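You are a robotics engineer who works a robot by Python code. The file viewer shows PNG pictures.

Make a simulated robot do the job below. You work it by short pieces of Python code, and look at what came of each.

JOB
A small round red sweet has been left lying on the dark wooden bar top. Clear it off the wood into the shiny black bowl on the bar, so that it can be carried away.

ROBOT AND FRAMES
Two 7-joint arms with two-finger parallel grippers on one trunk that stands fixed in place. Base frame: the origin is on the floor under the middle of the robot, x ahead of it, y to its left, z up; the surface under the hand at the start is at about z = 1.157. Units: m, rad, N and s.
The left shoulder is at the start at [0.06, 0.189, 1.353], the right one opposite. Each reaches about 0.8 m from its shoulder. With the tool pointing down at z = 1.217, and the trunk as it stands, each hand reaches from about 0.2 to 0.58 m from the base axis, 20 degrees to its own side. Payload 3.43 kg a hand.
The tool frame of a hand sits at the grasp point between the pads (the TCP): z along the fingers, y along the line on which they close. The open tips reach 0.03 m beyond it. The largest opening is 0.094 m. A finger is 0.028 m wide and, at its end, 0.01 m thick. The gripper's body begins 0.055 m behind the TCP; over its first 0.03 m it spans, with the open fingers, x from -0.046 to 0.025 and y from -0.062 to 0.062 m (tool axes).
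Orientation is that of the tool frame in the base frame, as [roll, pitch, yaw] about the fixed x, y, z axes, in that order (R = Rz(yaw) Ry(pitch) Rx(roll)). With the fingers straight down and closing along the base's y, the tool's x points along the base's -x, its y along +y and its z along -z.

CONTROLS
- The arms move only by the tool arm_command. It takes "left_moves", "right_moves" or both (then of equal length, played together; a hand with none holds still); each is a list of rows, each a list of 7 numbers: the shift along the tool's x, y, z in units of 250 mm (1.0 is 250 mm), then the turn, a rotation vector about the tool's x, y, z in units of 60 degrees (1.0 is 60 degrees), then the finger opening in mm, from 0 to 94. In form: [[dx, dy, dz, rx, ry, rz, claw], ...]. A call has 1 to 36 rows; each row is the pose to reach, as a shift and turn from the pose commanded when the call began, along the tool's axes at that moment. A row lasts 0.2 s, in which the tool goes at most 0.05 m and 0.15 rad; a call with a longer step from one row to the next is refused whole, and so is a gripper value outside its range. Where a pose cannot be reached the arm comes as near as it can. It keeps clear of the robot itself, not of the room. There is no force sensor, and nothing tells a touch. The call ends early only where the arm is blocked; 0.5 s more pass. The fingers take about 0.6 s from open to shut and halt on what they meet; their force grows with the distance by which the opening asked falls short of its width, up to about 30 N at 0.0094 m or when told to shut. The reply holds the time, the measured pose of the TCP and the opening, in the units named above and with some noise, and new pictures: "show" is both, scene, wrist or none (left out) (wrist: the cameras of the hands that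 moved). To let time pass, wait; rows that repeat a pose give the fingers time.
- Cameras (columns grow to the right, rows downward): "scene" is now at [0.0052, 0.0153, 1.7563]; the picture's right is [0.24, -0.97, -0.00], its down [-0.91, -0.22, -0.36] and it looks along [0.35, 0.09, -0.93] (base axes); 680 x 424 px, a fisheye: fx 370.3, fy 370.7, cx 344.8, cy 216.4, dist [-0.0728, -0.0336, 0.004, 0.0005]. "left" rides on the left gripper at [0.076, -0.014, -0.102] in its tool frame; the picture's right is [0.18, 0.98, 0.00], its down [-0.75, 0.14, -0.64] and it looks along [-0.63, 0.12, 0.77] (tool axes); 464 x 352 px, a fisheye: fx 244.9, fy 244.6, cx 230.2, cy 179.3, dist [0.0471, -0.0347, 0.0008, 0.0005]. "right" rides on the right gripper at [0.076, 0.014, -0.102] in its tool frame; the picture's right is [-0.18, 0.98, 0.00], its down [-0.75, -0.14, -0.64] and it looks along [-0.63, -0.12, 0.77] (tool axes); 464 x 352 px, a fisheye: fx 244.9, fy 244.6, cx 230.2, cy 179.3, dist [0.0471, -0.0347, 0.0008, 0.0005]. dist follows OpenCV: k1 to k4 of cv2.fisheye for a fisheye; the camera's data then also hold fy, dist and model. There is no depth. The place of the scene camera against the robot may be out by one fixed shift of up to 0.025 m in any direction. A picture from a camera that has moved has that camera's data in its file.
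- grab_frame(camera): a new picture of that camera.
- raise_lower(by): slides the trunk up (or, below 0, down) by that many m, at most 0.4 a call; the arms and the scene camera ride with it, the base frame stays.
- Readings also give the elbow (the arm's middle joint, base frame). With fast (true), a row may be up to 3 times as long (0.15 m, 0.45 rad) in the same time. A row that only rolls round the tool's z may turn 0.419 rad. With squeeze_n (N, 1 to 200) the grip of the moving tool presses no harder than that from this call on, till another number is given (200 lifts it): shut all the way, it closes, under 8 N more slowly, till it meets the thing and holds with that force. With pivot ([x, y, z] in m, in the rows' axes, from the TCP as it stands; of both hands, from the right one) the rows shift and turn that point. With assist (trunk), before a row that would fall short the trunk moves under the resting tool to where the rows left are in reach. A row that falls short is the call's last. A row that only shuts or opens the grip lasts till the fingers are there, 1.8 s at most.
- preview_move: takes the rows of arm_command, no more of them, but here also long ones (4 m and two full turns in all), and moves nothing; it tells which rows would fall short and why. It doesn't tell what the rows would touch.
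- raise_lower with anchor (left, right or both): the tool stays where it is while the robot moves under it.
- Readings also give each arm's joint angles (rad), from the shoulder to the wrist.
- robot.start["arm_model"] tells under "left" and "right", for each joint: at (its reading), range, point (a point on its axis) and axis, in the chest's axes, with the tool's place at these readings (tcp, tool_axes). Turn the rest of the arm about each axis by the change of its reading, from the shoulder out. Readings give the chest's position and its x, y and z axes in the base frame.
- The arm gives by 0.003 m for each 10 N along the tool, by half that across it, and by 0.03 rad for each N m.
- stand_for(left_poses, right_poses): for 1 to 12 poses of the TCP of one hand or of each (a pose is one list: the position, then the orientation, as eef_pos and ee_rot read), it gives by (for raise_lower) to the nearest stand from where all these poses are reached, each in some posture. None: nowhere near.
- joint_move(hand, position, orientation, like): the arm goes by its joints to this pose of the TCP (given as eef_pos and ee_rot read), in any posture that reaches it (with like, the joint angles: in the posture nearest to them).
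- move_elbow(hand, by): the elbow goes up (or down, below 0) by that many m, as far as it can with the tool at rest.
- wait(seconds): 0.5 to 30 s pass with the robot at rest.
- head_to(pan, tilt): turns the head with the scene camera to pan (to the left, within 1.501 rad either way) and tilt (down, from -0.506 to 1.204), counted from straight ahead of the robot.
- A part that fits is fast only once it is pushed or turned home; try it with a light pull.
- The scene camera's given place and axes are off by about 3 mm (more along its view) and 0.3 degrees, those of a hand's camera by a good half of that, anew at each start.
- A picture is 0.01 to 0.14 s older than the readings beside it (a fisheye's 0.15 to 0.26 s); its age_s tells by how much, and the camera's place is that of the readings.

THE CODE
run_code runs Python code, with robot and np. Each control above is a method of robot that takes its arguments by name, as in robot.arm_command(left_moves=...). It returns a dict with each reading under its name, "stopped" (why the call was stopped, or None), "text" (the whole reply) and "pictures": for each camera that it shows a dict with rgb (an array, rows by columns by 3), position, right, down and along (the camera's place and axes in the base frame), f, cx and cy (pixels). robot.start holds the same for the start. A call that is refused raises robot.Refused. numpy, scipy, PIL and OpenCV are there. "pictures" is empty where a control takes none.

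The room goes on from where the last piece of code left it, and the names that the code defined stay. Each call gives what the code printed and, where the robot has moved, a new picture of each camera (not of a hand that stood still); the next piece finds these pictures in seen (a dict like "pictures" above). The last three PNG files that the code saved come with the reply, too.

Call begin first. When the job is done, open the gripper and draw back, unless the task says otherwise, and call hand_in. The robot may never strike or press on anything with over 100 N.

Request:
begin()

```text
The code runs in /workdir/runs/start0.
time_s: 0.0
left_eef_pos: [0.3942, 0.1891, 1.3069]
left_ee_rot: [-3.14, -0.002, -3.141]
left_opening: 0.0938
left_joint angles: [0.0, 0.244, -0.059, 2.07, 0.0, 0.887, 0.0]
left_elbow: [0.1614, 0.1909, 1.658]
right_eef_pos: [0.3946, -0.187, 1.3088]
right_ee_rot: [3.141, -0.002, 3.141]
right_opening: 0.094
right_joint angles: [0.0, 0.08, 0.25, 1.892, 0.0, 0.92, 0.0]
right_elbow: [0.1559, -0.1885, 1.6516]
trunk travel left (down, up): [-0.925, 0.065]
chest position: [0.0019, 0.0001, 1.353]
chest axes: [[1.0, 0.0, -0.0012], [0.0, 1.0, 0.0], [0.0012, 0.0, 1.0]]
head pan, tilt: [0.237, 1.201]
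at 0 s; pictures: scene, right, left
```

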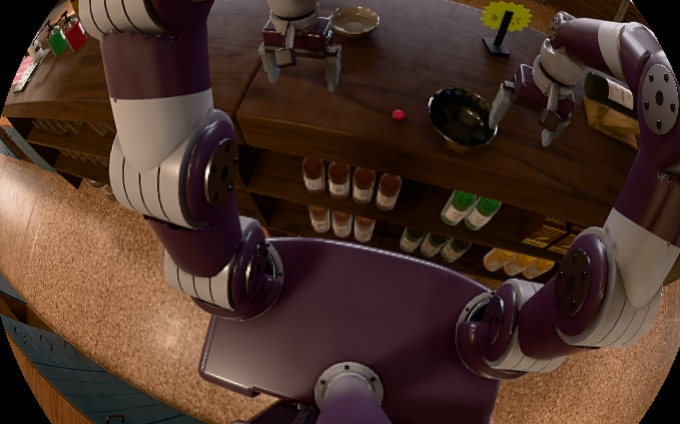

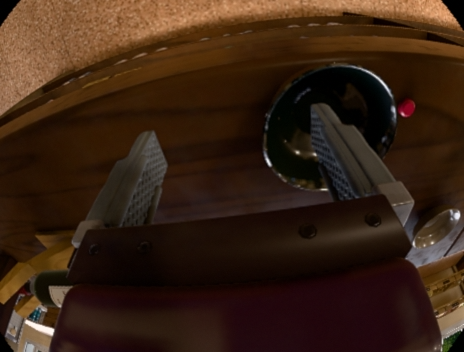

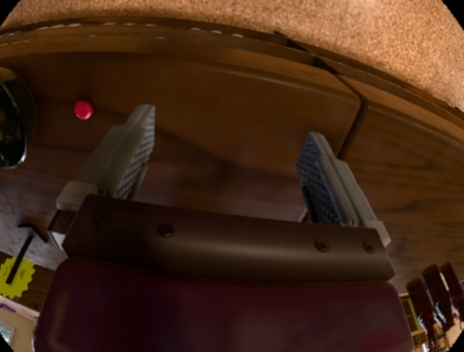

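```python
import cv2
from PIL import Image
S=robot.start
for k,v in S.items():
    if k not in('pictures',): print(k, v if k!='text' else '')
for k,p in S['pictures'].items():
    print(k,{a:b for a,b in p.items() if a!='rgb'})
    Image.fromarray(p['rgb']).resize((p['rgb'].shape[1]*2,p['rgb'].shape[0]*2),Image.LANCZOS).save(k+'.png')
```

```text
stopped None
text 
time_s 0.0
left_eef_pos [0.3942, 0.1891, 1.3069]
left_ee_rot [-3.14, -0.002, -3.141]
left_opening 0.0938
left_joint angles [0.0, 0.244, -0.059, 2.07, 0.0, 0.887, 0.0]
left_elbow [0.1614, 0.1909, 1.658]
right_eef_pos [0.3946, -0.187, 1.3088]
right_ee_rot [3.141, -0.002, 3.141]
right_opening 0.094
right_joint angles [0.0, 0.08, 0.25, 1.892, 0.0, 0.92, 0.0]
right_elbow [0.1559, -0.1885, 1.6516]
trunk travel left (down, up) [-0.925, 0.065]
chest position [0.0019, 0.0001, 1.353]
chest axes [[1.0, 0.0, -0.0012], [0.0, 1.0, 0.0], [0.0012, 0.0, 1.0]]
head pan, tilt [0.237, 1.201]
arm_model {'left': {'at': [0.0, 0.24487, -0.06021, 2.06961, 0.00035, 0.88715, -0.00052], 'range': [[-2.25147, 2.25147], [-0.31416, 2.70526], [-0.45379, 1.65806], [0.03491, 2.56563], [-2.86234, 2.86234], [-2.00713, 0.95993], [-3.00197, 3.00197]], 'point': [[0.0585, 0.1888, -0.0995], [0.0584, 0.1888, 0.0005], [0.0967, 0.1888, 0.1545], [0.1598, 0.1888, 0.3043], [0.2488, 0.1888, 0.2766], [0.3916, 0.1888, 0.1607], [0.3916, 0.1888, 0.0907]], 'axis': [[-0.0012, 0.0, 1.0], [0.0, 1.0, 0.0], [0.0, 1.0, 0.0], [0.0, 1.0, 0.0], [-0.7761, 0.0, 0.6306], [-0.0001, 1.0, -0.0002], [-0.0013, 0.0002, 1.0]], 'slides': [False, False, False, False, False, False, False], 'tcp': [0.3918, 0.1888, -0.0443], 'tool_axes': [[-1.0, 0.0005, -0.0013], [0.0005, 1.0, -0.0002], [0.0013, -0.0002, -1.0]]}, 'right': {'at': [0.0, 0.08063, 0.24976, 1.89159, -0.00017, 0.91961, 0.00017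], 'range': [[-2.25147, 2.25147], [-0.31416, 2.70526], [-0.45379, 1.65806], [0.03491, 2.56563], [-2.86234, 2.86234], [-2.00713, 0.95993], [-3.00197, 3.00197]], 'point': [[0.0585, -0.1888, -0.0995], [0.0584, -0.1888, 0.0005], [0.071, -0.1888, 0.1587], [0.1551, -0.1888, 0.2978], [0.245, -0.1889, 0.273], [0.3915, -0.1889, 0.1617], [0.3915, -0.1889, 0.0917]], 'axis': [[0.0012, 0.0, -1.0], [0.0001, 1.0, 0.0], [0.0001, 1.0, 0.0], [0.0001, 1.0, 0.0], [0.796, 0.0, -0.6052], [-0.0001, 1.0, -0.0002], [0.0012, -0.0002, -1.0]], 'slides': [False, False, False, False, False, False, False], 'tcp': [0.3917, -0.1889, -0.0433], 'tool_axes': [[-1.0, 0.0001, -0.0012], [0.0001, 1.0, -0.0002], [0.0012, -0.0002, -1.0]]}}
scene {'position': array([0.0052, 0.0153, 1.7563]), 'right': array([ 2.359e-01, -9.718e-01, -3.000e-04]), 'down': array([-0.9062, -0.2198, -0.3613]), 'along': array([ 0.351 ,  0.0855, -0.9325]), 'f': 370.3, 'cx': 344.8, 'cy': 216.4, 'fy': 370.7, 'dist': array([-0.0728, -0.0336,  0.004 ,  0.0005]), 'model': 'fisheye', 'age_s': 0.236}
right {'position': array([ 0.3188, -0.1731,  1.4103]), 'right': array([ 0.184 ,  0.9829, -0.001 ]), 'down': array([ 0.7548, -0.1406,  0.6406]), 'along': array([ 0.6296, -0.1186, -0.7678]), 'f': 244.9, 'cx': 230.2, 'cy': 179.3, 'fy': 244.6, 'dist': array([ 0.0471, -0.0347,  0.0008,  0.0005]), 'model': 'fisheye', 'age_s': 0.204}
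left {'position': array([0.3199, 0.1761, 1.4096]), 'right': array([-1.848e-01,  9.828e-01, -3.000e-04]), 'down': array([0.7548, 0.1423, 0.6403]), 'along': array([ 0.6293,  0.1181, -0.768 ]), 'f': 244.9, 'cx': 230.2, 'cy': 179.3, 'fy': 244.6, 'dist': array([ 0.0471, -0.0347,  0.0008,  0.0005]), 'model': 'fisheye', 'age_s': 0.222}
at 0 s; pictures: scene.png, right.png, left.png
```

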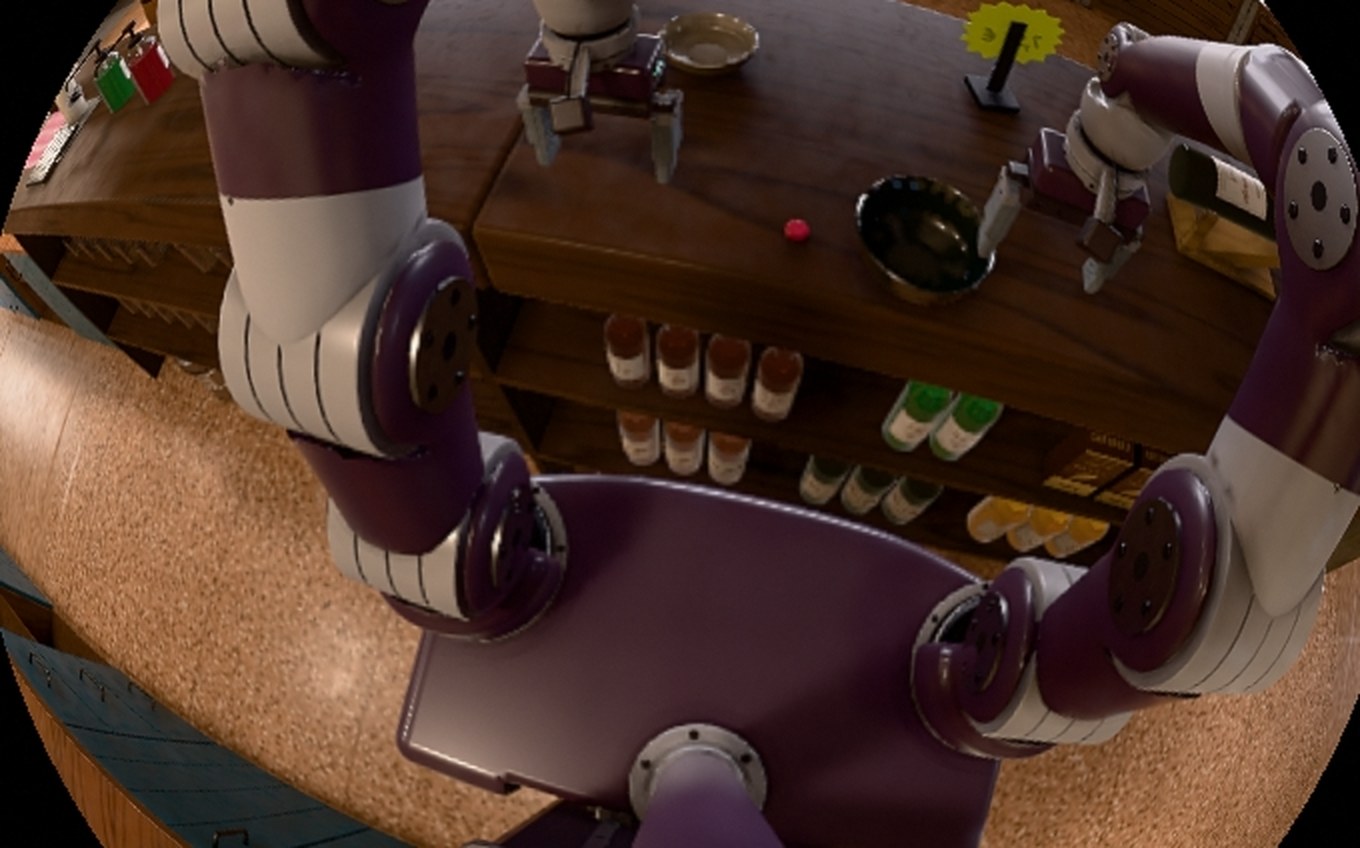

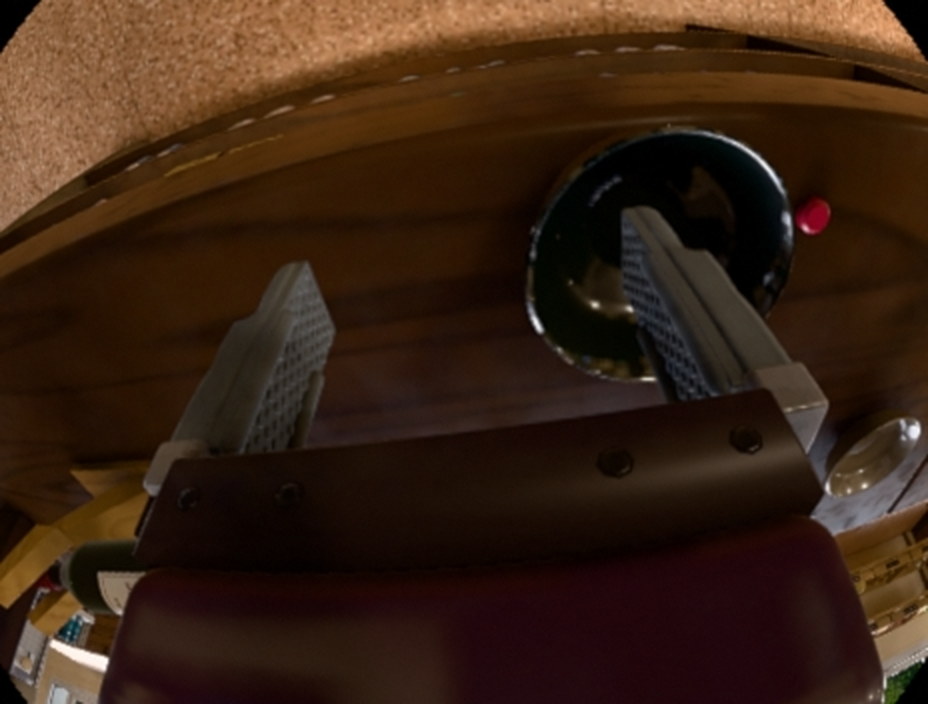

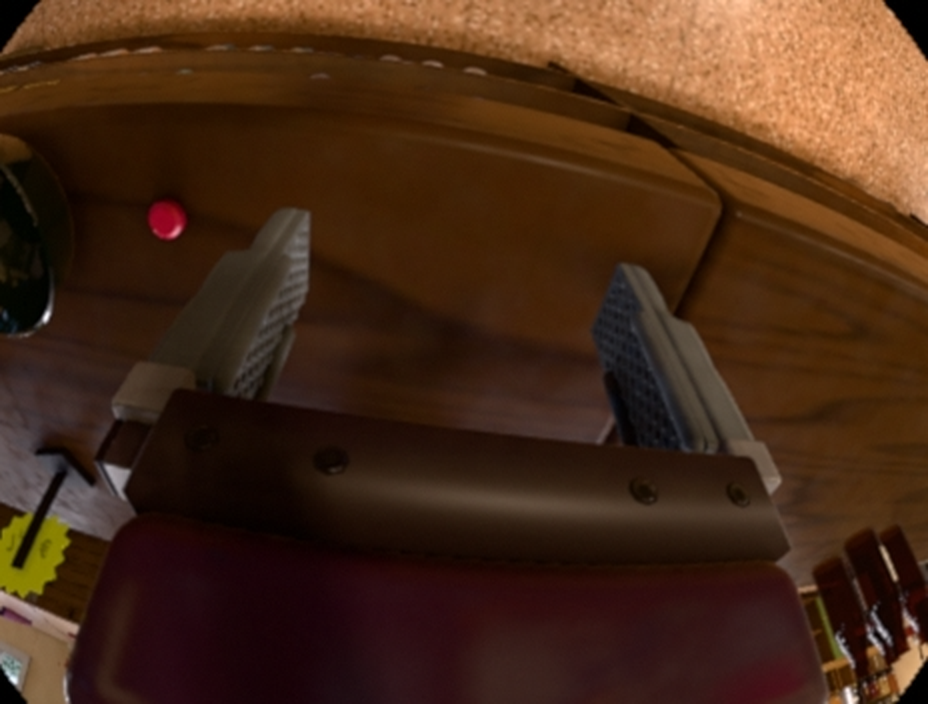

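```python
from scipy.spatial.transform import Rotation as Rot
from scipy.optimize import least_squares
def Kof(p): return np.array([[p['f'],0,p['cx']],[0,p['fy'],p['cy']],[0,0,1.]])
def Rof(p): return np.stack([p['right'],p['down'],p['along']],1)
def ray(p,u,v):
    x=(u-p['cx'])/p['f']; y=(v-p['cy'])/p['fy']; td=np.hypot(x,y); k=p['dist']; t=td
    for i in range(30):
        f=t*(1+k[0]*t**2+k[1]*t**4+k[2]*t**6+k[3]*t**8)-td
        df=1+3*k[0]*t**2+5*k[1]*t**4+7*k[2]*t**6+9*k[3]*t**8
        t-=f/df
    d=np.array([np.sin(t)*x/td,np.sin(t)*y/td,np.cos(t)])
    d=Rof(p)@d
    return d/np.linalg.norm(d)
def proj(p,X):
    c=np.linalg.solve(Rof(p),np.array(X)-p['position']); r=np.hypot(c[0],c[1]); t=np.arctan2(r,c[2]);k=p['dist']
    td=t*(1+k[0]*t**2+k[1]*t**4+k[2]*t**6+k[3]*t**8)
    return np.array([p['cx']+p['f']*td*c[0]/r,p['cy']+p['fy']*td*c[1]/r])
def onz(p,u,v,z):
    d=ray(p,u,v); return p['position']+d*(z-p['position'][2])/d[2]
def tri(obs):
    A=np.zeros((3,3));b=np.zeros(3)
    for p,u,v in obs:
        d=ray(p,u,v);M=np.eye(3)-np.outer(d,d);A+=M;b+=M@p['position']
    X=np.linalg.solve(A,b)
    return X,[np.round(proj(p,X)-[u,v],1) for p,u,v in obs]
def red(p,near,rad=25):
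    im=p['rgb'].astype(int)
    m=(im[...,0]>90)&(im[...,0]>2.8*im[...,1])&(im[...,2]>0.8*im[...,1])
    yy,xx=np.mgrid[:m.shape[0],:m.shape[1]]
    m&=np.hypot(xx-near[0],yy-near[1])<rad
    return xx[m].mean(),yy[m].mean(),m.sum(),(xx[m].min(),xx[m].max(),yy[m].min(),yy[m].max())
P=S['pictures']
o=[]
for k,n in (('scene',(398,115)),('left',(83,110)),('right',(407,108))):
    r=red(P[k],n,14);print(k,r,onz(P[k],r[0],r[1],1.162)); o.append((P[k],r[0],r[1]))
print(tri(o),tri(o[1:]))
def crop(p,c,h,name,s=8):
    im=Image.fromarray(p['rgb']).crop((int(c[0]-h),int(c[1]-h),int(c[0]+h),int(c[1]+h))).resize((2*h*s,2*h*s),Image.BICUBIC); im.save(name)
crop(P['left'],(83,110),25,'a.png',12);crop(P['right'],(407,108),25,'b.png',12);crop(P['scene'],(440,115),65,'c.png',6)
```

```text
scene (np.float64(397.8974358974359), np.float64(114.26923076923077), np.int64(78), (np.int64(392), np.int64(403), np.int64(110), np.int64(118))) [0.4686231  0.01775374 1.162     ]
left (np.float64(82.49356223175965), np.float64(109.69527896995709), np.int64(233), (np.int64(74), np.int64(92), np.int64(102), np.int64(119))) [0.44880889 0.0204395  1.162     ]
right (np.float64(407.3673469387755), np.float64(108.47619047619048), np.int64(147), (np.int64(399), np.int64(414), np.int64(101), np.int64(116))) [0.44912987 0.02872721 1.162     ]
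(array([0.44858353, 0.02133972, 1.17259648]), [array([-2.7,  4.1]), array([-3.6,  3.7]), array([0.1, 3.6])]) (array([0.44596755, 0.02401077, 1.16774202]), [array([-0. ,  0.1]), array([-0. , -0.1])])
at 0 s; pictures: a.png, b.png, c.png
```

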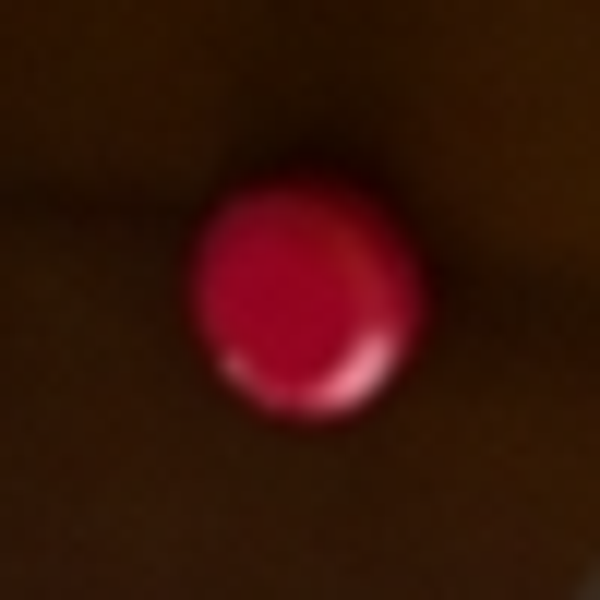

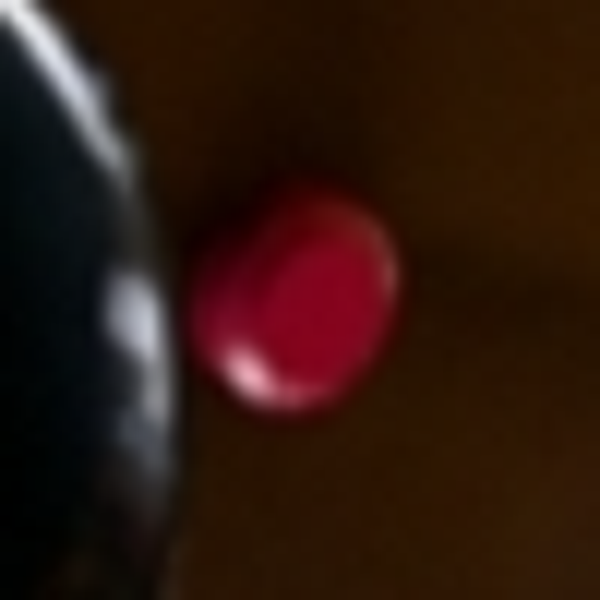

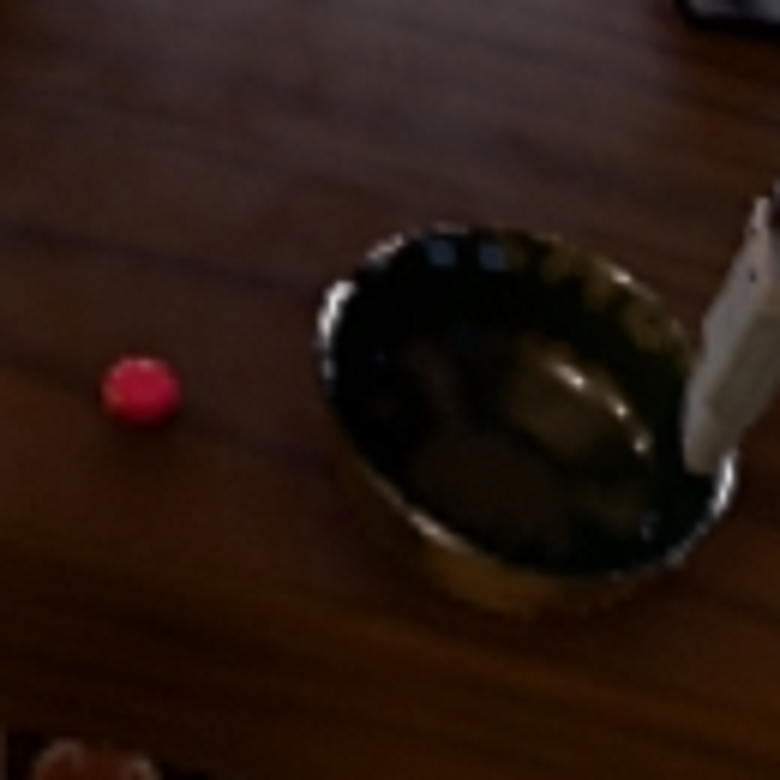

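```python
rr=np.array([(528,290),(545,215),(600,150),(670,128),(740,145),(785,200),(790,255),(620,378),(560,355)])/2-0.25
ll=np.array([(2,167),(25,200),(45,255),(52,300),(40,325),(15,335)])/2-.25
ss=np.array([(322,330),(350,275),(440,230),(540,240),(620,275),(735,480),(680,560),(580,580),(480,555),(380,480)])/6+[375,50]-.42
def res(x):
    out=[]
    for p,pts,sh in((P['right'],rr,0),(P['left'],ll,0)):
        for u,v in pts:
            X=onz(p,u,v,x[2]); out.append(np.hypot(*(X[:2]-x[:2]))-x[3])
    return out
r=least_squares(res,[.45,-.08,1.21,.06]);print(r.x,np.round(r.fun,4))
print([np.round(onz(P['scene'],u,v,r.x[2]),3) for u,v in ss])
def T_of(r,h): 
    return np.array(r[h+'_eef_pos']),Rot.from_euler('xyz',r[h+'_ee_rot'])
```

```text
[ 0.4416598  -0.09738126  1.21952297  0.06810366] [-0.0007 -0.0007  0.0018  0.0013  0.0002 -0.0006 -0.0007 -0.0015  0.
 -0.0011 -0.0008 -0.0014  0.0022  0.0012  0.0007]
[array([ 0.464, -0.035,  1.22 ]), array([ 0.491, -0.042,  1.22 ]), array([ 0.522, -0.07 ,  1.22 ]), array([ 0.53 , -0.105,  1.22 ]), array([ 0.524, -0.134,  1.22 ]), array([ 0.449, -0.176,  1.22 ]), array([ 0.411, -0.158,  1.22 ]), array([ 0.393, -0.125,  1.22 ]), array([ 0.392, -0.093,  1.22 ]), array([ 0.41 , -0.059,  1.22 ])]
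at 0 s; pictures: none, as the robot has not moved
```

```python
cmd={h:[np.array(S[h+'_eef_pos']),Rot.from_euler('xyz',S[h+'_ee_rot']),94.] for h in('left','right')}
def rows_to(h,pos,R=None,claw=None,step=0.025,astep=0.1,hold=0):
    p0,R0,c0=cmd[h]
    R=R0 if R is None else R; claw=c0 if claw is None else claw
    d=R0.inv().apply(np.array(pos)-p0); w=(R0.inv()*R).as_rotvec()
    n=int(max(1,np.ceil(np.linalg.norm(d)/step),np.ceil(np.linalg.norm(w)/astep)))
    rows=[list(d*i/n/0.25)+list(w*i/n/np.radians(60))+[float(claw)] for i in range(1,n+1)]
    rows+= [rows[-1]]*hold
    return [[float(x) for x in r] for r in rows],[np.array(pos,float),R,claw]
def go(h,pos,R=None,claw=None,step=0.025,astep=0.1,hold=0,**kw):
    global last
    rows,new=rows_to(h,pos,R,claw,step,astep,hold)
    last=robot.arm_command(**{h+'_moves':rows},**kw)
    cmd[h]=new
    print(h,last['stopped'],last[h+'_eef_pos'],last[h+'_ee_rot'],last[h+'_opening'],'chest',last.get('chest position'))
    return last
Rr=Rot.from_matrix(np.array([[0,-1,0],[-1,0,0],[0,0,-1.]]).T)
print(Rr.as_matrix(),np.linalg.det(Rr.as_matrix()),Rr.as_euler('xyz'))
rows,_=rows_to('right',[0.446,0.024,1.30],Rr)
print(robot.preview_move(right_moves=rows)['text'])
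```

```text
[[ 0. -1.  0.]
 [-1.  0. -0.]
 [ 0.  0. -1.]] 0.9999999999999993 [ 3.14159265  0.         -1.57079633]
right hand would fall short: row 12, 13, 14, 15, 16 (row 12: joint 6 at its end (1 is at the shoulder); short by 0.005 m and 0.035 rad; the last pose is in reach with the trunk moved by 0.05 m; with assist the robot looks for a place from which the rows are in reach)
at 0 s; pictures: scene
```

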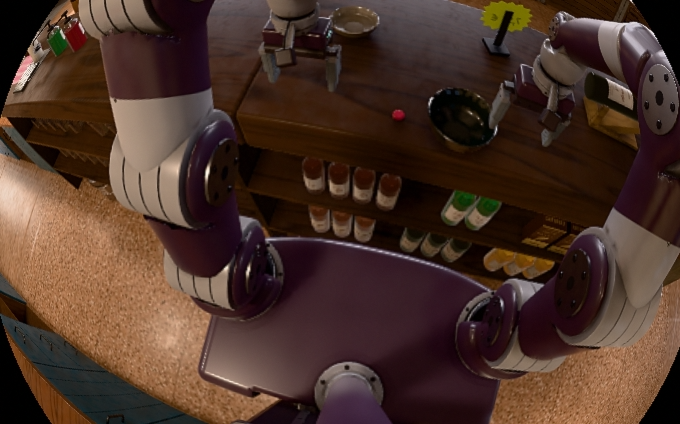

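```python
r=robot.raise_lower(by=0.05);print(r['text'])
for h in cmd: cmd[h][0]=cmd[h][0]+[0,0,0.05]
rows,_=rows_to('right',[0.446,0.024,1.29],Rr)
print(robot.preview_move(right_moves=rows)['text'])
```

```text
time_s: 1.2
left_eef_pos: [0.3944, 0.1894, 1.3568]
left_ee_rot: [-3.14, -0.004, -3.141]
left_opening: 0.0938
left_joint angles: [-0.002, 0.248, -0.063, 2.072, 0.0, 0.888, 0.0]
left_elbow: [0.1626, 0.1876, 1.7084]
right_eef_pos: [0.3952, -0.1882, 1.357]
right_ee_rot: [3.141, -0.004, 3.141]
right_opening: 0.094
right_joint angles: [0.0, 0.077, 0.258, 1.887, 0.0, 0.92, 0.0]
right_elbow: [0.1566, -0.187, 1.6993]
trunk travel left (down, up): [-0.975, 0.015]
chest position: [0.0028, 0.0, 1.4027]
chest axes: [[1.0, 0.0, -0.0015], [0.0, 1.0, 0.0], [0.0015, 0.0, 1.0]]
head pan, tilt: [0.237, 1.201]
every row is in reach
at 1 s; pictures: scene, right, left
```

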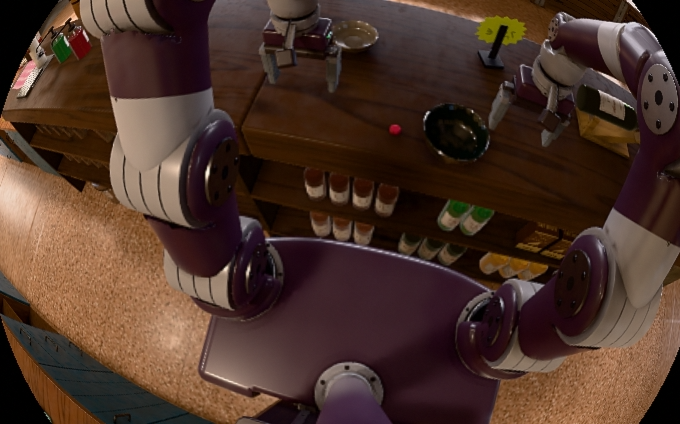

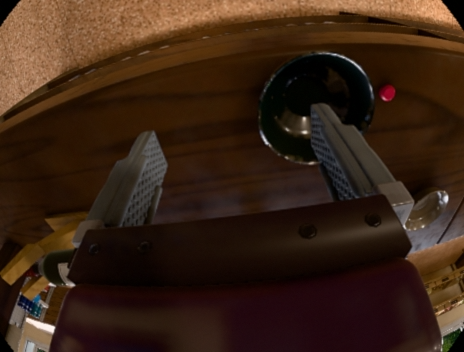

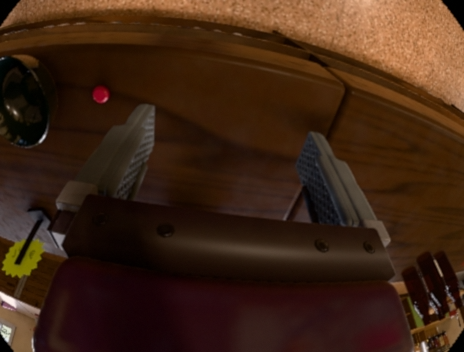

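```python
obs=o[1:]
for k,n in(('left',(100,95)),('right',(387,93))):
    r=red(seen[k],n,14);obs.append((seen[k],r[0],r[1]))
print(tri(obs))
r=go('right',[0.446,0.024,1.29],Rr,60,show='both')
print(r['text'])
```

```text
(array([0.44507599, 0.02366167, 1.16884463]), [array([-0.8, -0.2]), array([ 0.4, -0.4]), array([0.7, 0.7]), array([-0.4, -0.2])])
right None [0.4452, 0.0231, 1.2886] [-3.139, 0.0, -1.573] 0.0598 chest [0.0015, 0.0016, 1.4038]
time_s: 5.6
left_eef_pos: [0.3952, 0.1902, 1.3575]
left_ee_rot: [-3.138, -0.002, -3.141]
left_opening: 0.0938
left_joint angles: [0.0, 0.244, -0.065, 2.073, 0.0, 0.888, 0.0]
left_elbow: [0.1587, 0.19, 1.704]
right_eef_pos: [0.4452, 0.0231, 1.2886]
right_ee_rot: [-3.139, 0.0, -1.573]
right_opening: 0.0598
right_joint angles: [-0.504, 0.478, 0.255, 1.52, -0.003, 0.887, -1.063]
right_elbow: [0.2409, -0.0872, 1.6386]
right joints allow a turn about the tool's z of: [4.014, -1.92]
trunk travel left (down, up): [-0.975, 0.015]
chest position: [0.0015, 0.0016, 1.4038]
chest axes: [[1.0, 0.0, -0.0016], [0.0, 1.0, -0.0006], [0.0016, 0.0006, 1.0]]
head pan, tilt: [0.237, 1.201]
at 6 s; pictures: scene, right
```

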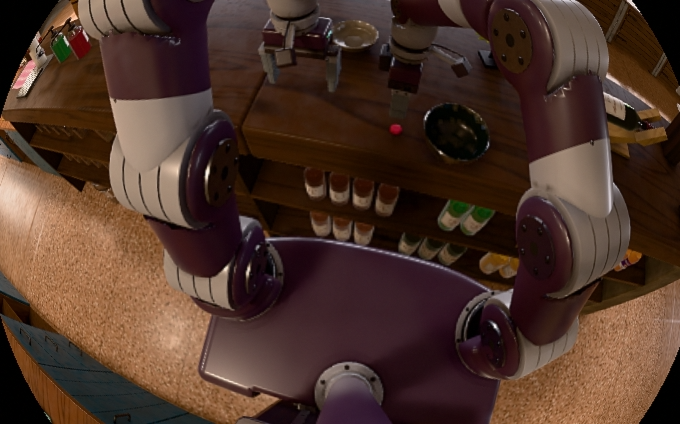

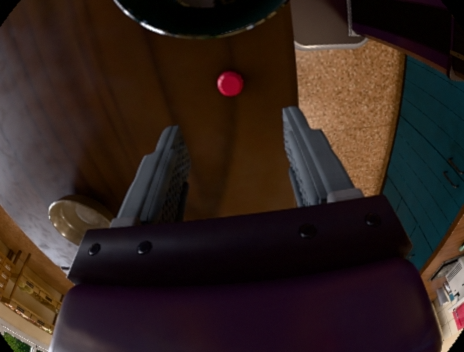

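```python
def gf(c):
    g=robot.grab_frame(camera=c); return g['pictures'][c]
p=gf('right'); r=red(p,(230,84),20);print(r);obs.append((p,r[0],r[1]));print(tri(obs), onz(p,r[0],r[1],1.168))
go('right',[0.446,0.024,1.225],Rr,60,step=0.015,hold=2)
p2=gf('right'); c=proj(p2,[0.445,0.024,1.168]); r=red(p2,c,30);print(c,r);obs.append((p2,r[0],r[1]));print(tri(obs), onz(p2,r[0],r[1],1.168))
pl=gf('left')
crop(p2,c,40,'a.png',10); crop(pl,(100,110),60,'b.png',7)
```

```text
(np.float64(229.79481132075472), np.float64(84.23349056603773), np.int64(424), (np.int64(217), np.int64(241), np.int64(72), np.int64(95)))
(array([0.44529963, 0.02252216, 1.16806987]), [array([-1.3, -0.4]), array([-0.7, -0.4]), array([0.2, 0.6]), array([-1.4, -0.2]), array([0.6, 3.8])]) [0.44517655 0.01875239 1.168     ]
right None [0.4461, 0.0235, 1.2263] [-3.139, 0.0, -1.573] 0.0598 chest [0.0013, 0.0016, 1.4038]
[230.61560242 118.37542783] (np.float64(228.41850220264317), np.float64(111.84581497797357), np.int64(681), (np.int64(212), np.int64(244), np.int64(96), np.int64(126)))
(array([0.44551763, 0.0219418 , 1.1674022 ]), [array([-1.4, -0.5]), array([-1.4, -0.5]), array([0. , 0.5]), array([-2. , -0.2]), array([0.3, 3. ]), array([0.9, 3.7])]) [0.44556529 0.01869166 1.168     ]
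at 7 s; pictures: scene, right, a.png, b.png
```

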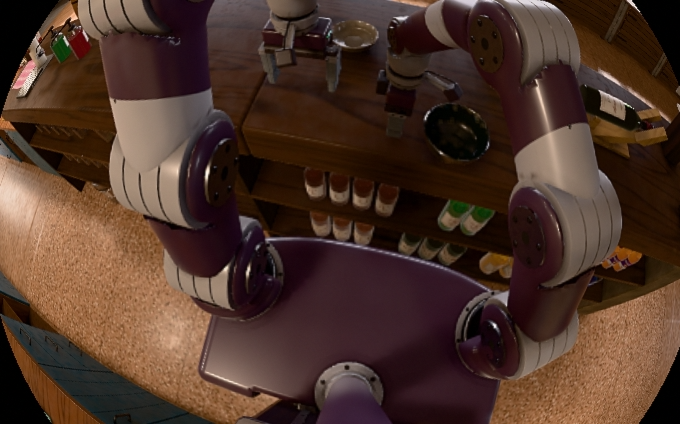

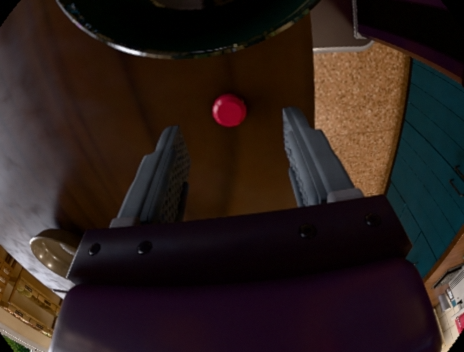

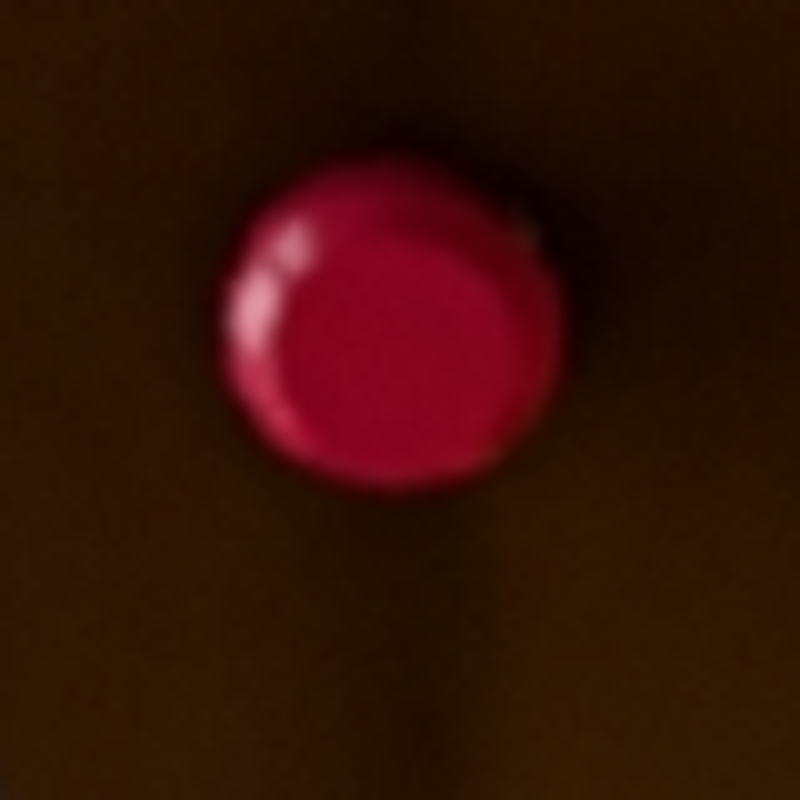

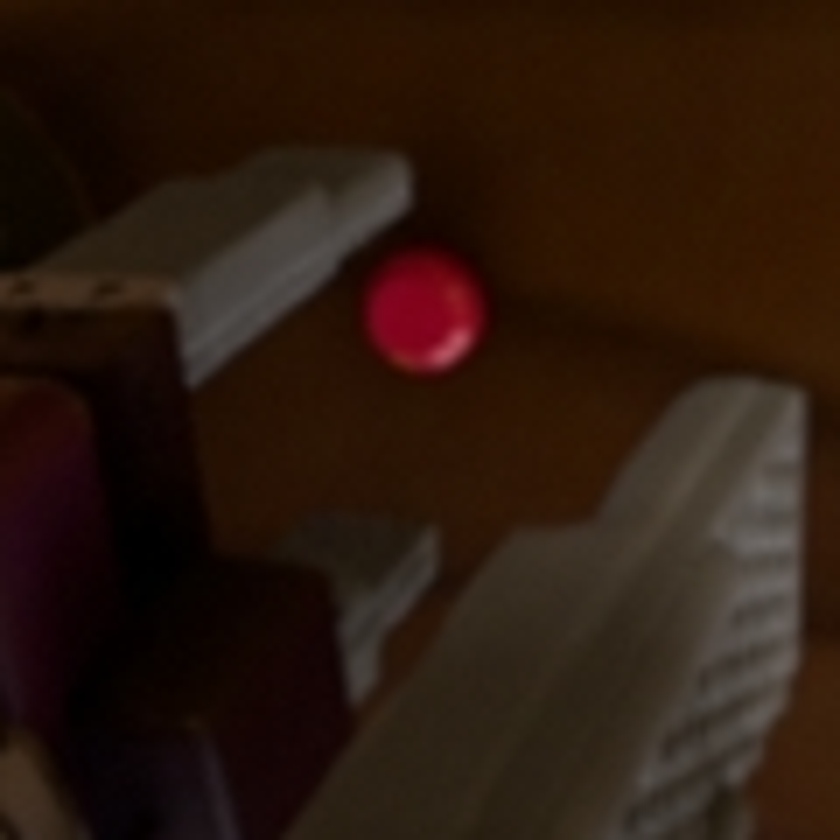

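```python
def avg(h,n=6):
    a=[robot.grab_frame(camera=h).get(h+'_eef_pos') for i in range(n)]
    return None if a[0] is None else np.mean(a,0)
go('right',[0.4457,0.021,1.194],Rr,50,step=0.008,hold=2)
print(avg('right'))
p3=gf('right'); c=proj(p3,[0.4455,0.021,1.165]); r=red(p3,c,35);print(c,r);obs.append((p3,r[0],r[1]));print(tri(obs), tri(obs[-3:]), onz(p3,r[0],r[1],1.165))
pl=gf('left')
crop(p3,c,80,'a.png',5); crop(pl,(100,110),60,'b.png',7)
```

```text
right None [0.4459, 0.0191, 1.195] [-3.139, 0.0, -1.573] 0.05 chest [0.0015, 0.0016, 1.4038]
None
[229.58762602 139.95055076] (np.float64(230.5886524822695), np.float64(141.51418439716312), np.int64(282), (np.int64(215), np.int64(245), np.int64(123), np.int64(153)))
(array([0.44544881, 0.0218238 , 1.16725439]), [array([-1.4, -0.6]), array([-1.5, -0.6]), array([-0. ,  0.4]), array([-2.1, -0.3]), array([0.3, 2.8]), array([1. , 3.5]), array([-0.7,  1.4])]) (array([0.44463988, 0.01667272, 1.17386335]), [array([ 0.1, -0.3]), array([0.7, 0.6]), array([-1. , -0.3])]) [0.44509724 0.02223138 1.165     ]
at 9 s; pictures: scene, right, a.png, b.png
```

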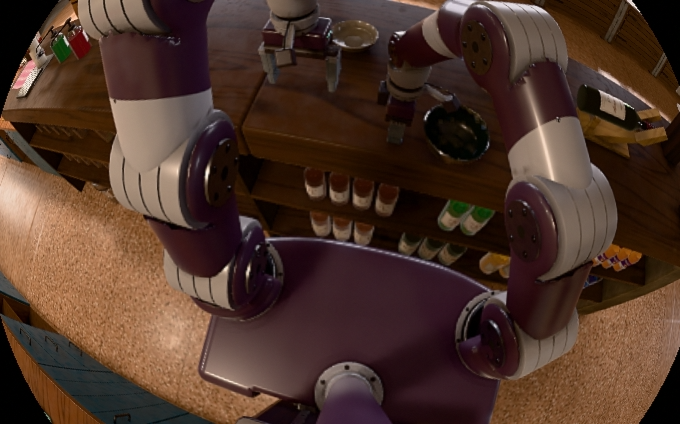

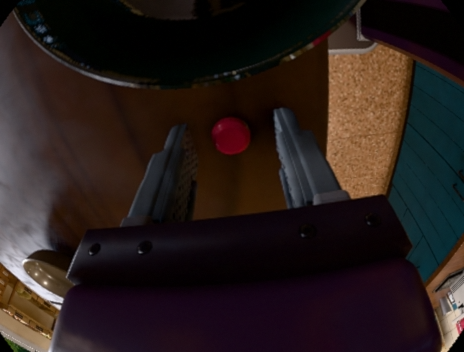

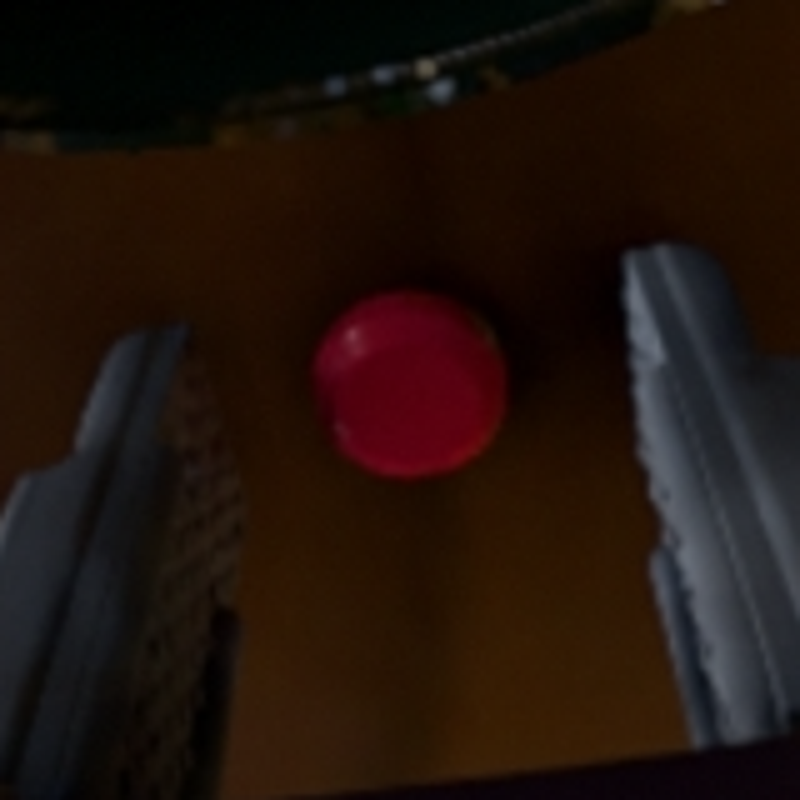

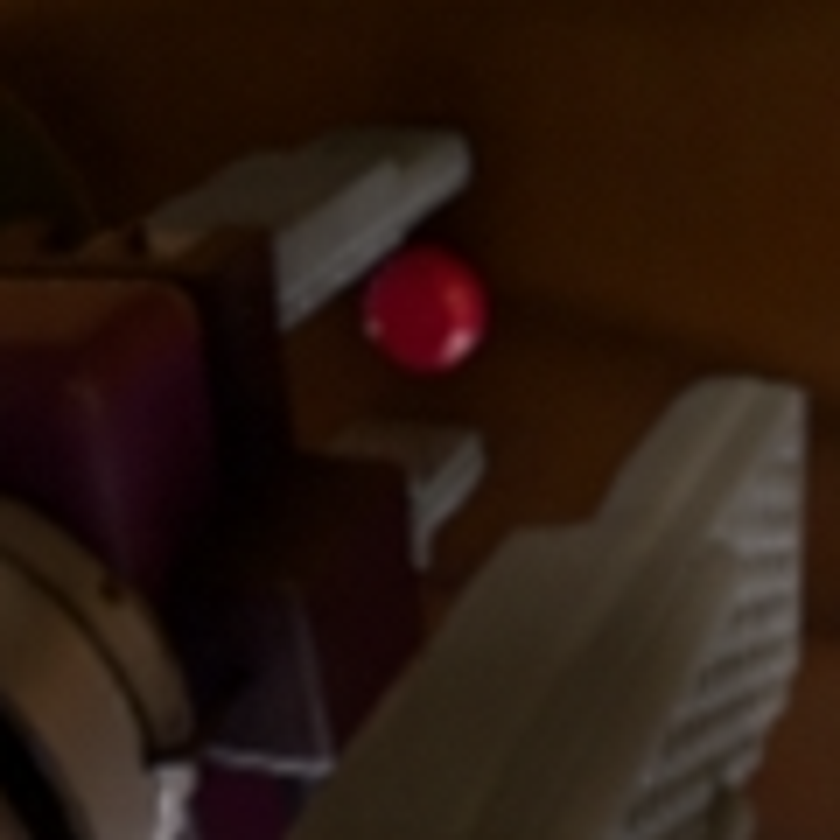

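```python
def meas(h,n=4):
    a=[robot.wait(seconds=0.5)[h+'_eef_pos'] for i in range(n)]
    return np.round(np.mean(a,0),4),np.round(np.std(a,0),4)
print(meas('right'))
for z in(1.191,1.1885):
    go('right',[0.4457,0.021,z],Rr,50,step=0.002,hold=1)
    m=meas('right');print(z,m)
    p4=gf('right'); print(red(p4,(230,138),35))
    if m[0][2]-z>0.002: break
pl=gf('left')
crop(p4,(230,138),80,'a.png',5); crop(pl,(100,110),60,'b.png',7)
```

```text
(array([0.4463, 0.0198, 1.1956]), array([0., 0., 0.]))
right None [0.4453, 0.0194, 1.1903] [-3.139, -0.002, -1.573] 0.05 chest [0.0016, 0.0016, 1.4038]
1.191 (array([0.4452, 0.0194, 1.1905]), array([0., 0., 0.]))
(np.float64(234.87234042553192), np.float64(153.0744680851064), np.int64(94), (np.int64(224), np.int64(244), np.int64(147), np.int64(157)))
right None [0.4447, 0.0192, 1.1882] [-3.139, 0.0, -1.573] 0.05 chest [0.0015, 0.0015, 1.4038]
1.1885 (array([0.4447, 0.0193, 1.1882]), array([0., 0., 0.]))
(np.float64(230.0), np.float64(146.56666666666666), np.int64(150), (np.int64(217), np.int64(242), np.int64(128), np.int64(160)))
at 16 s; pictures: scene, right, a.png, b.png
```

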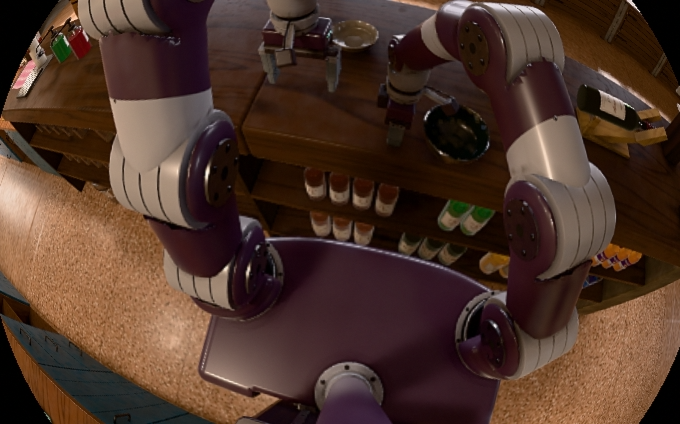

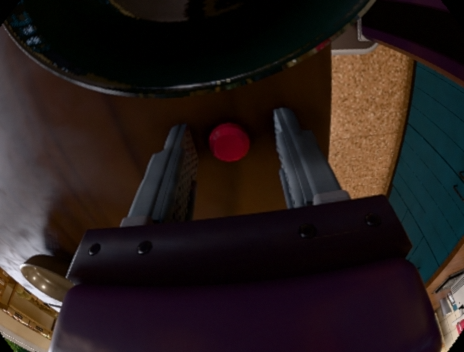

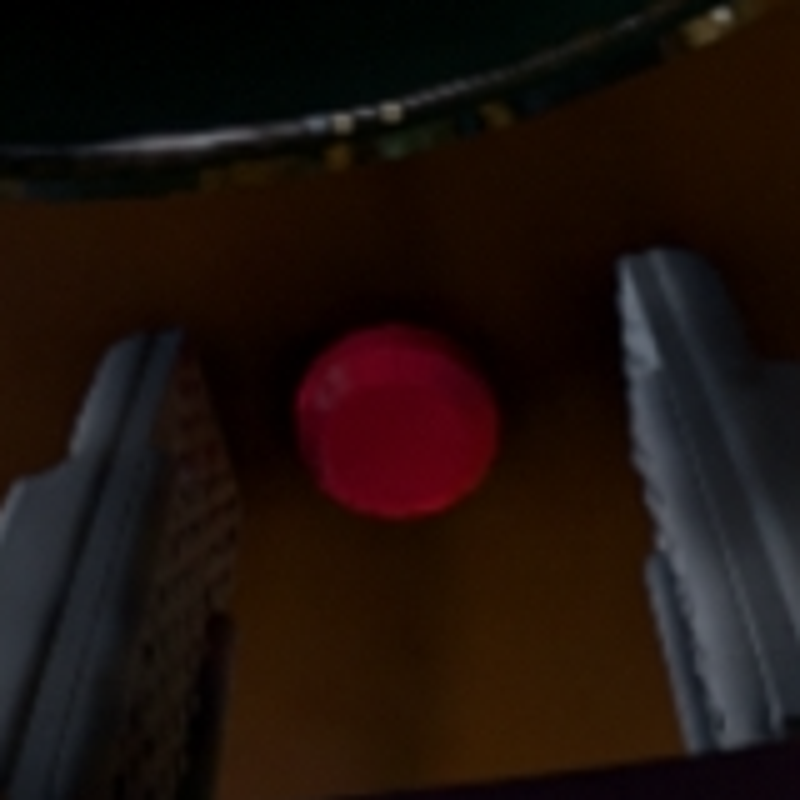

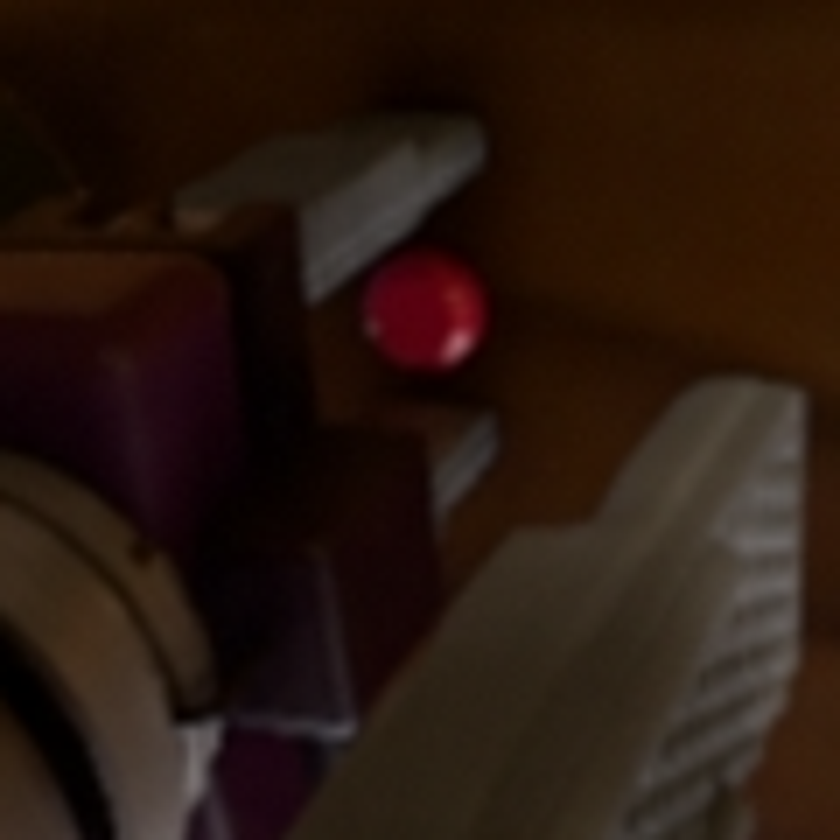

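```python
go('right',cmd['right'][0],Rr,32,hold=1)
go('right',cmd['right'][0],Rr,0,hold=4,squeeze_n=7)
r=robot.wait(seconds=0.5);print(r['right_opening'])
p4=gf('right');pl=gf('left')
crop(p4,(230,138),80,'a.png',5); crop(pl,(100,110),60,'b.png',7)
```

```text
right None [0.4446, 0.0212, 1.1873] [-3.14, -0.002, -1.573] 0.032 chest [0.0015, 0.0016, 1.4038]
right None [0.4441, 0.0209, 1.1877] [3.14, -0.006, -1.572] 0.0233 chest [0.0015, 0.0016, 1.4038]
0.0233
at 19 s; pictures: scene, right, a.png, b.png
```

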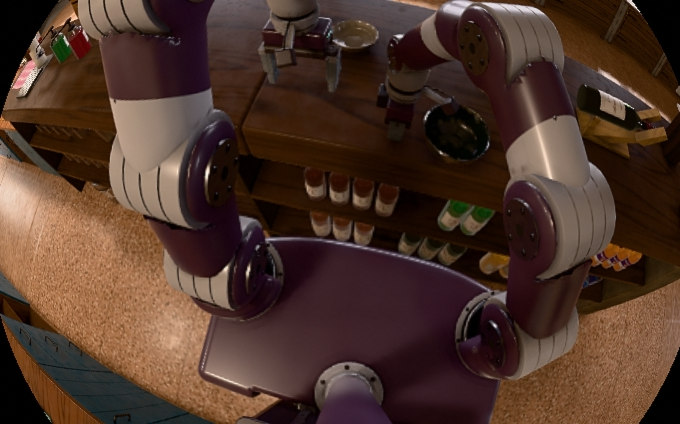

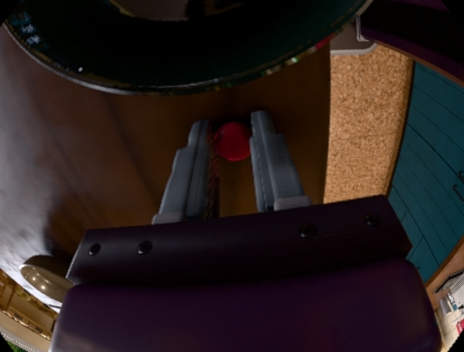

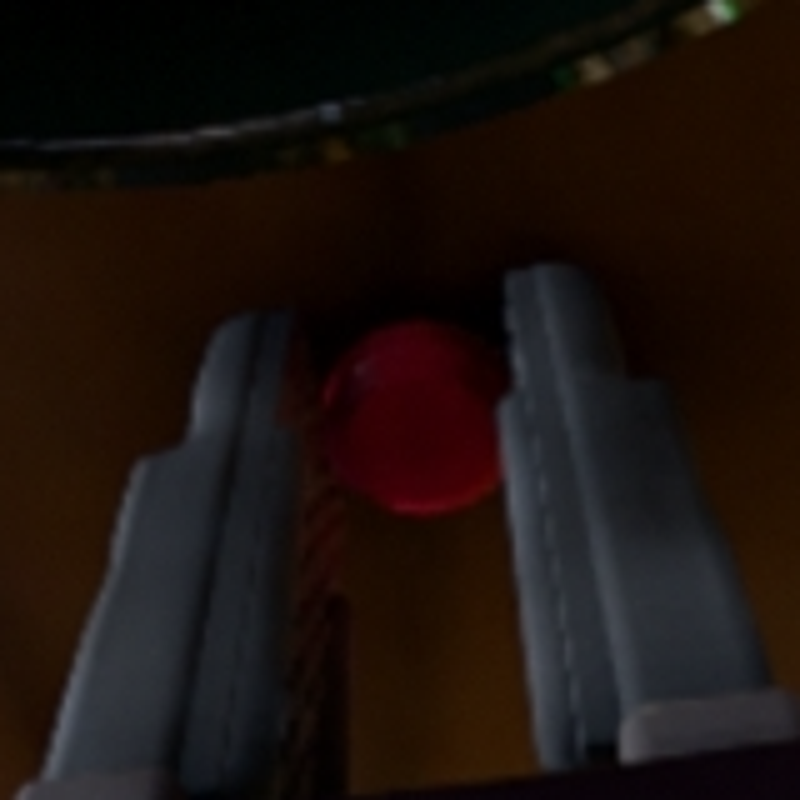

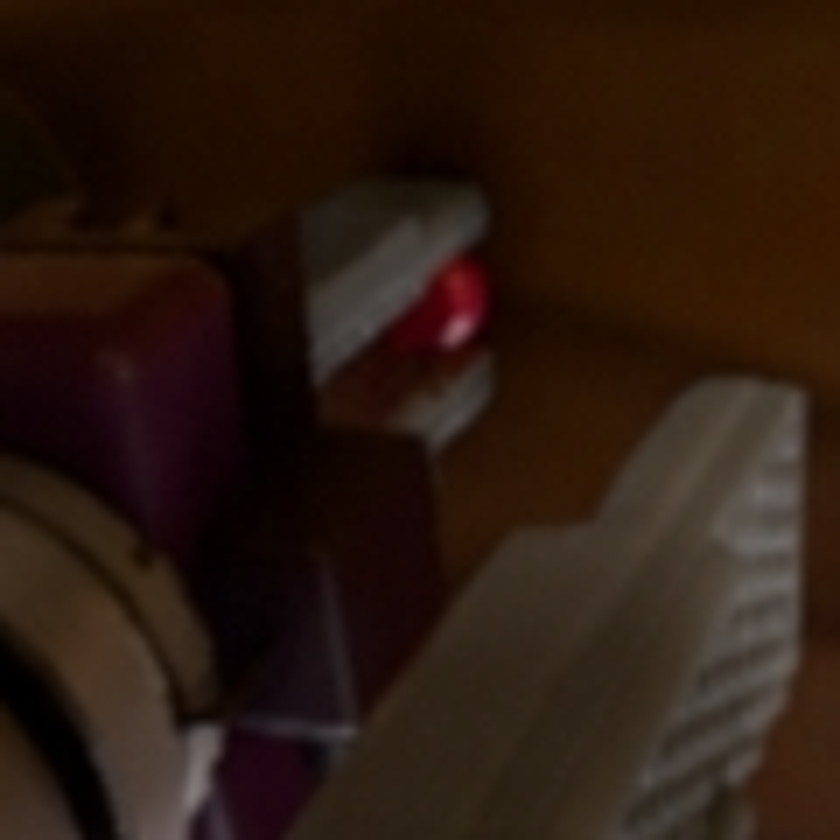

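```python
go('right',[0.4457,0.021,1.20],Rr,0,step=0.004)
go('right',[0.4457,0.021,1.28],Rr,0,step=0.012,hold=1)
p5=gf('right');pl=gf('left')
crop(p5,(230,138),80,'a.png',5); crop(pl,(70,110),70,'b.png',6)
```

```text
right None [0.4457, 0.0195, 1.1991] [3.14, -0.004, -1.572] 0.0233 chest [0.0015, 0.0016, 1.4039]
right None [0.4455, 0.0172, 1.2809] [3.14, -0.006, -1.572] 0.0233 chest [0.0012, 0.0015, 1.4038]
at 22 s; pictures: scene, right, a.png, b.png
```

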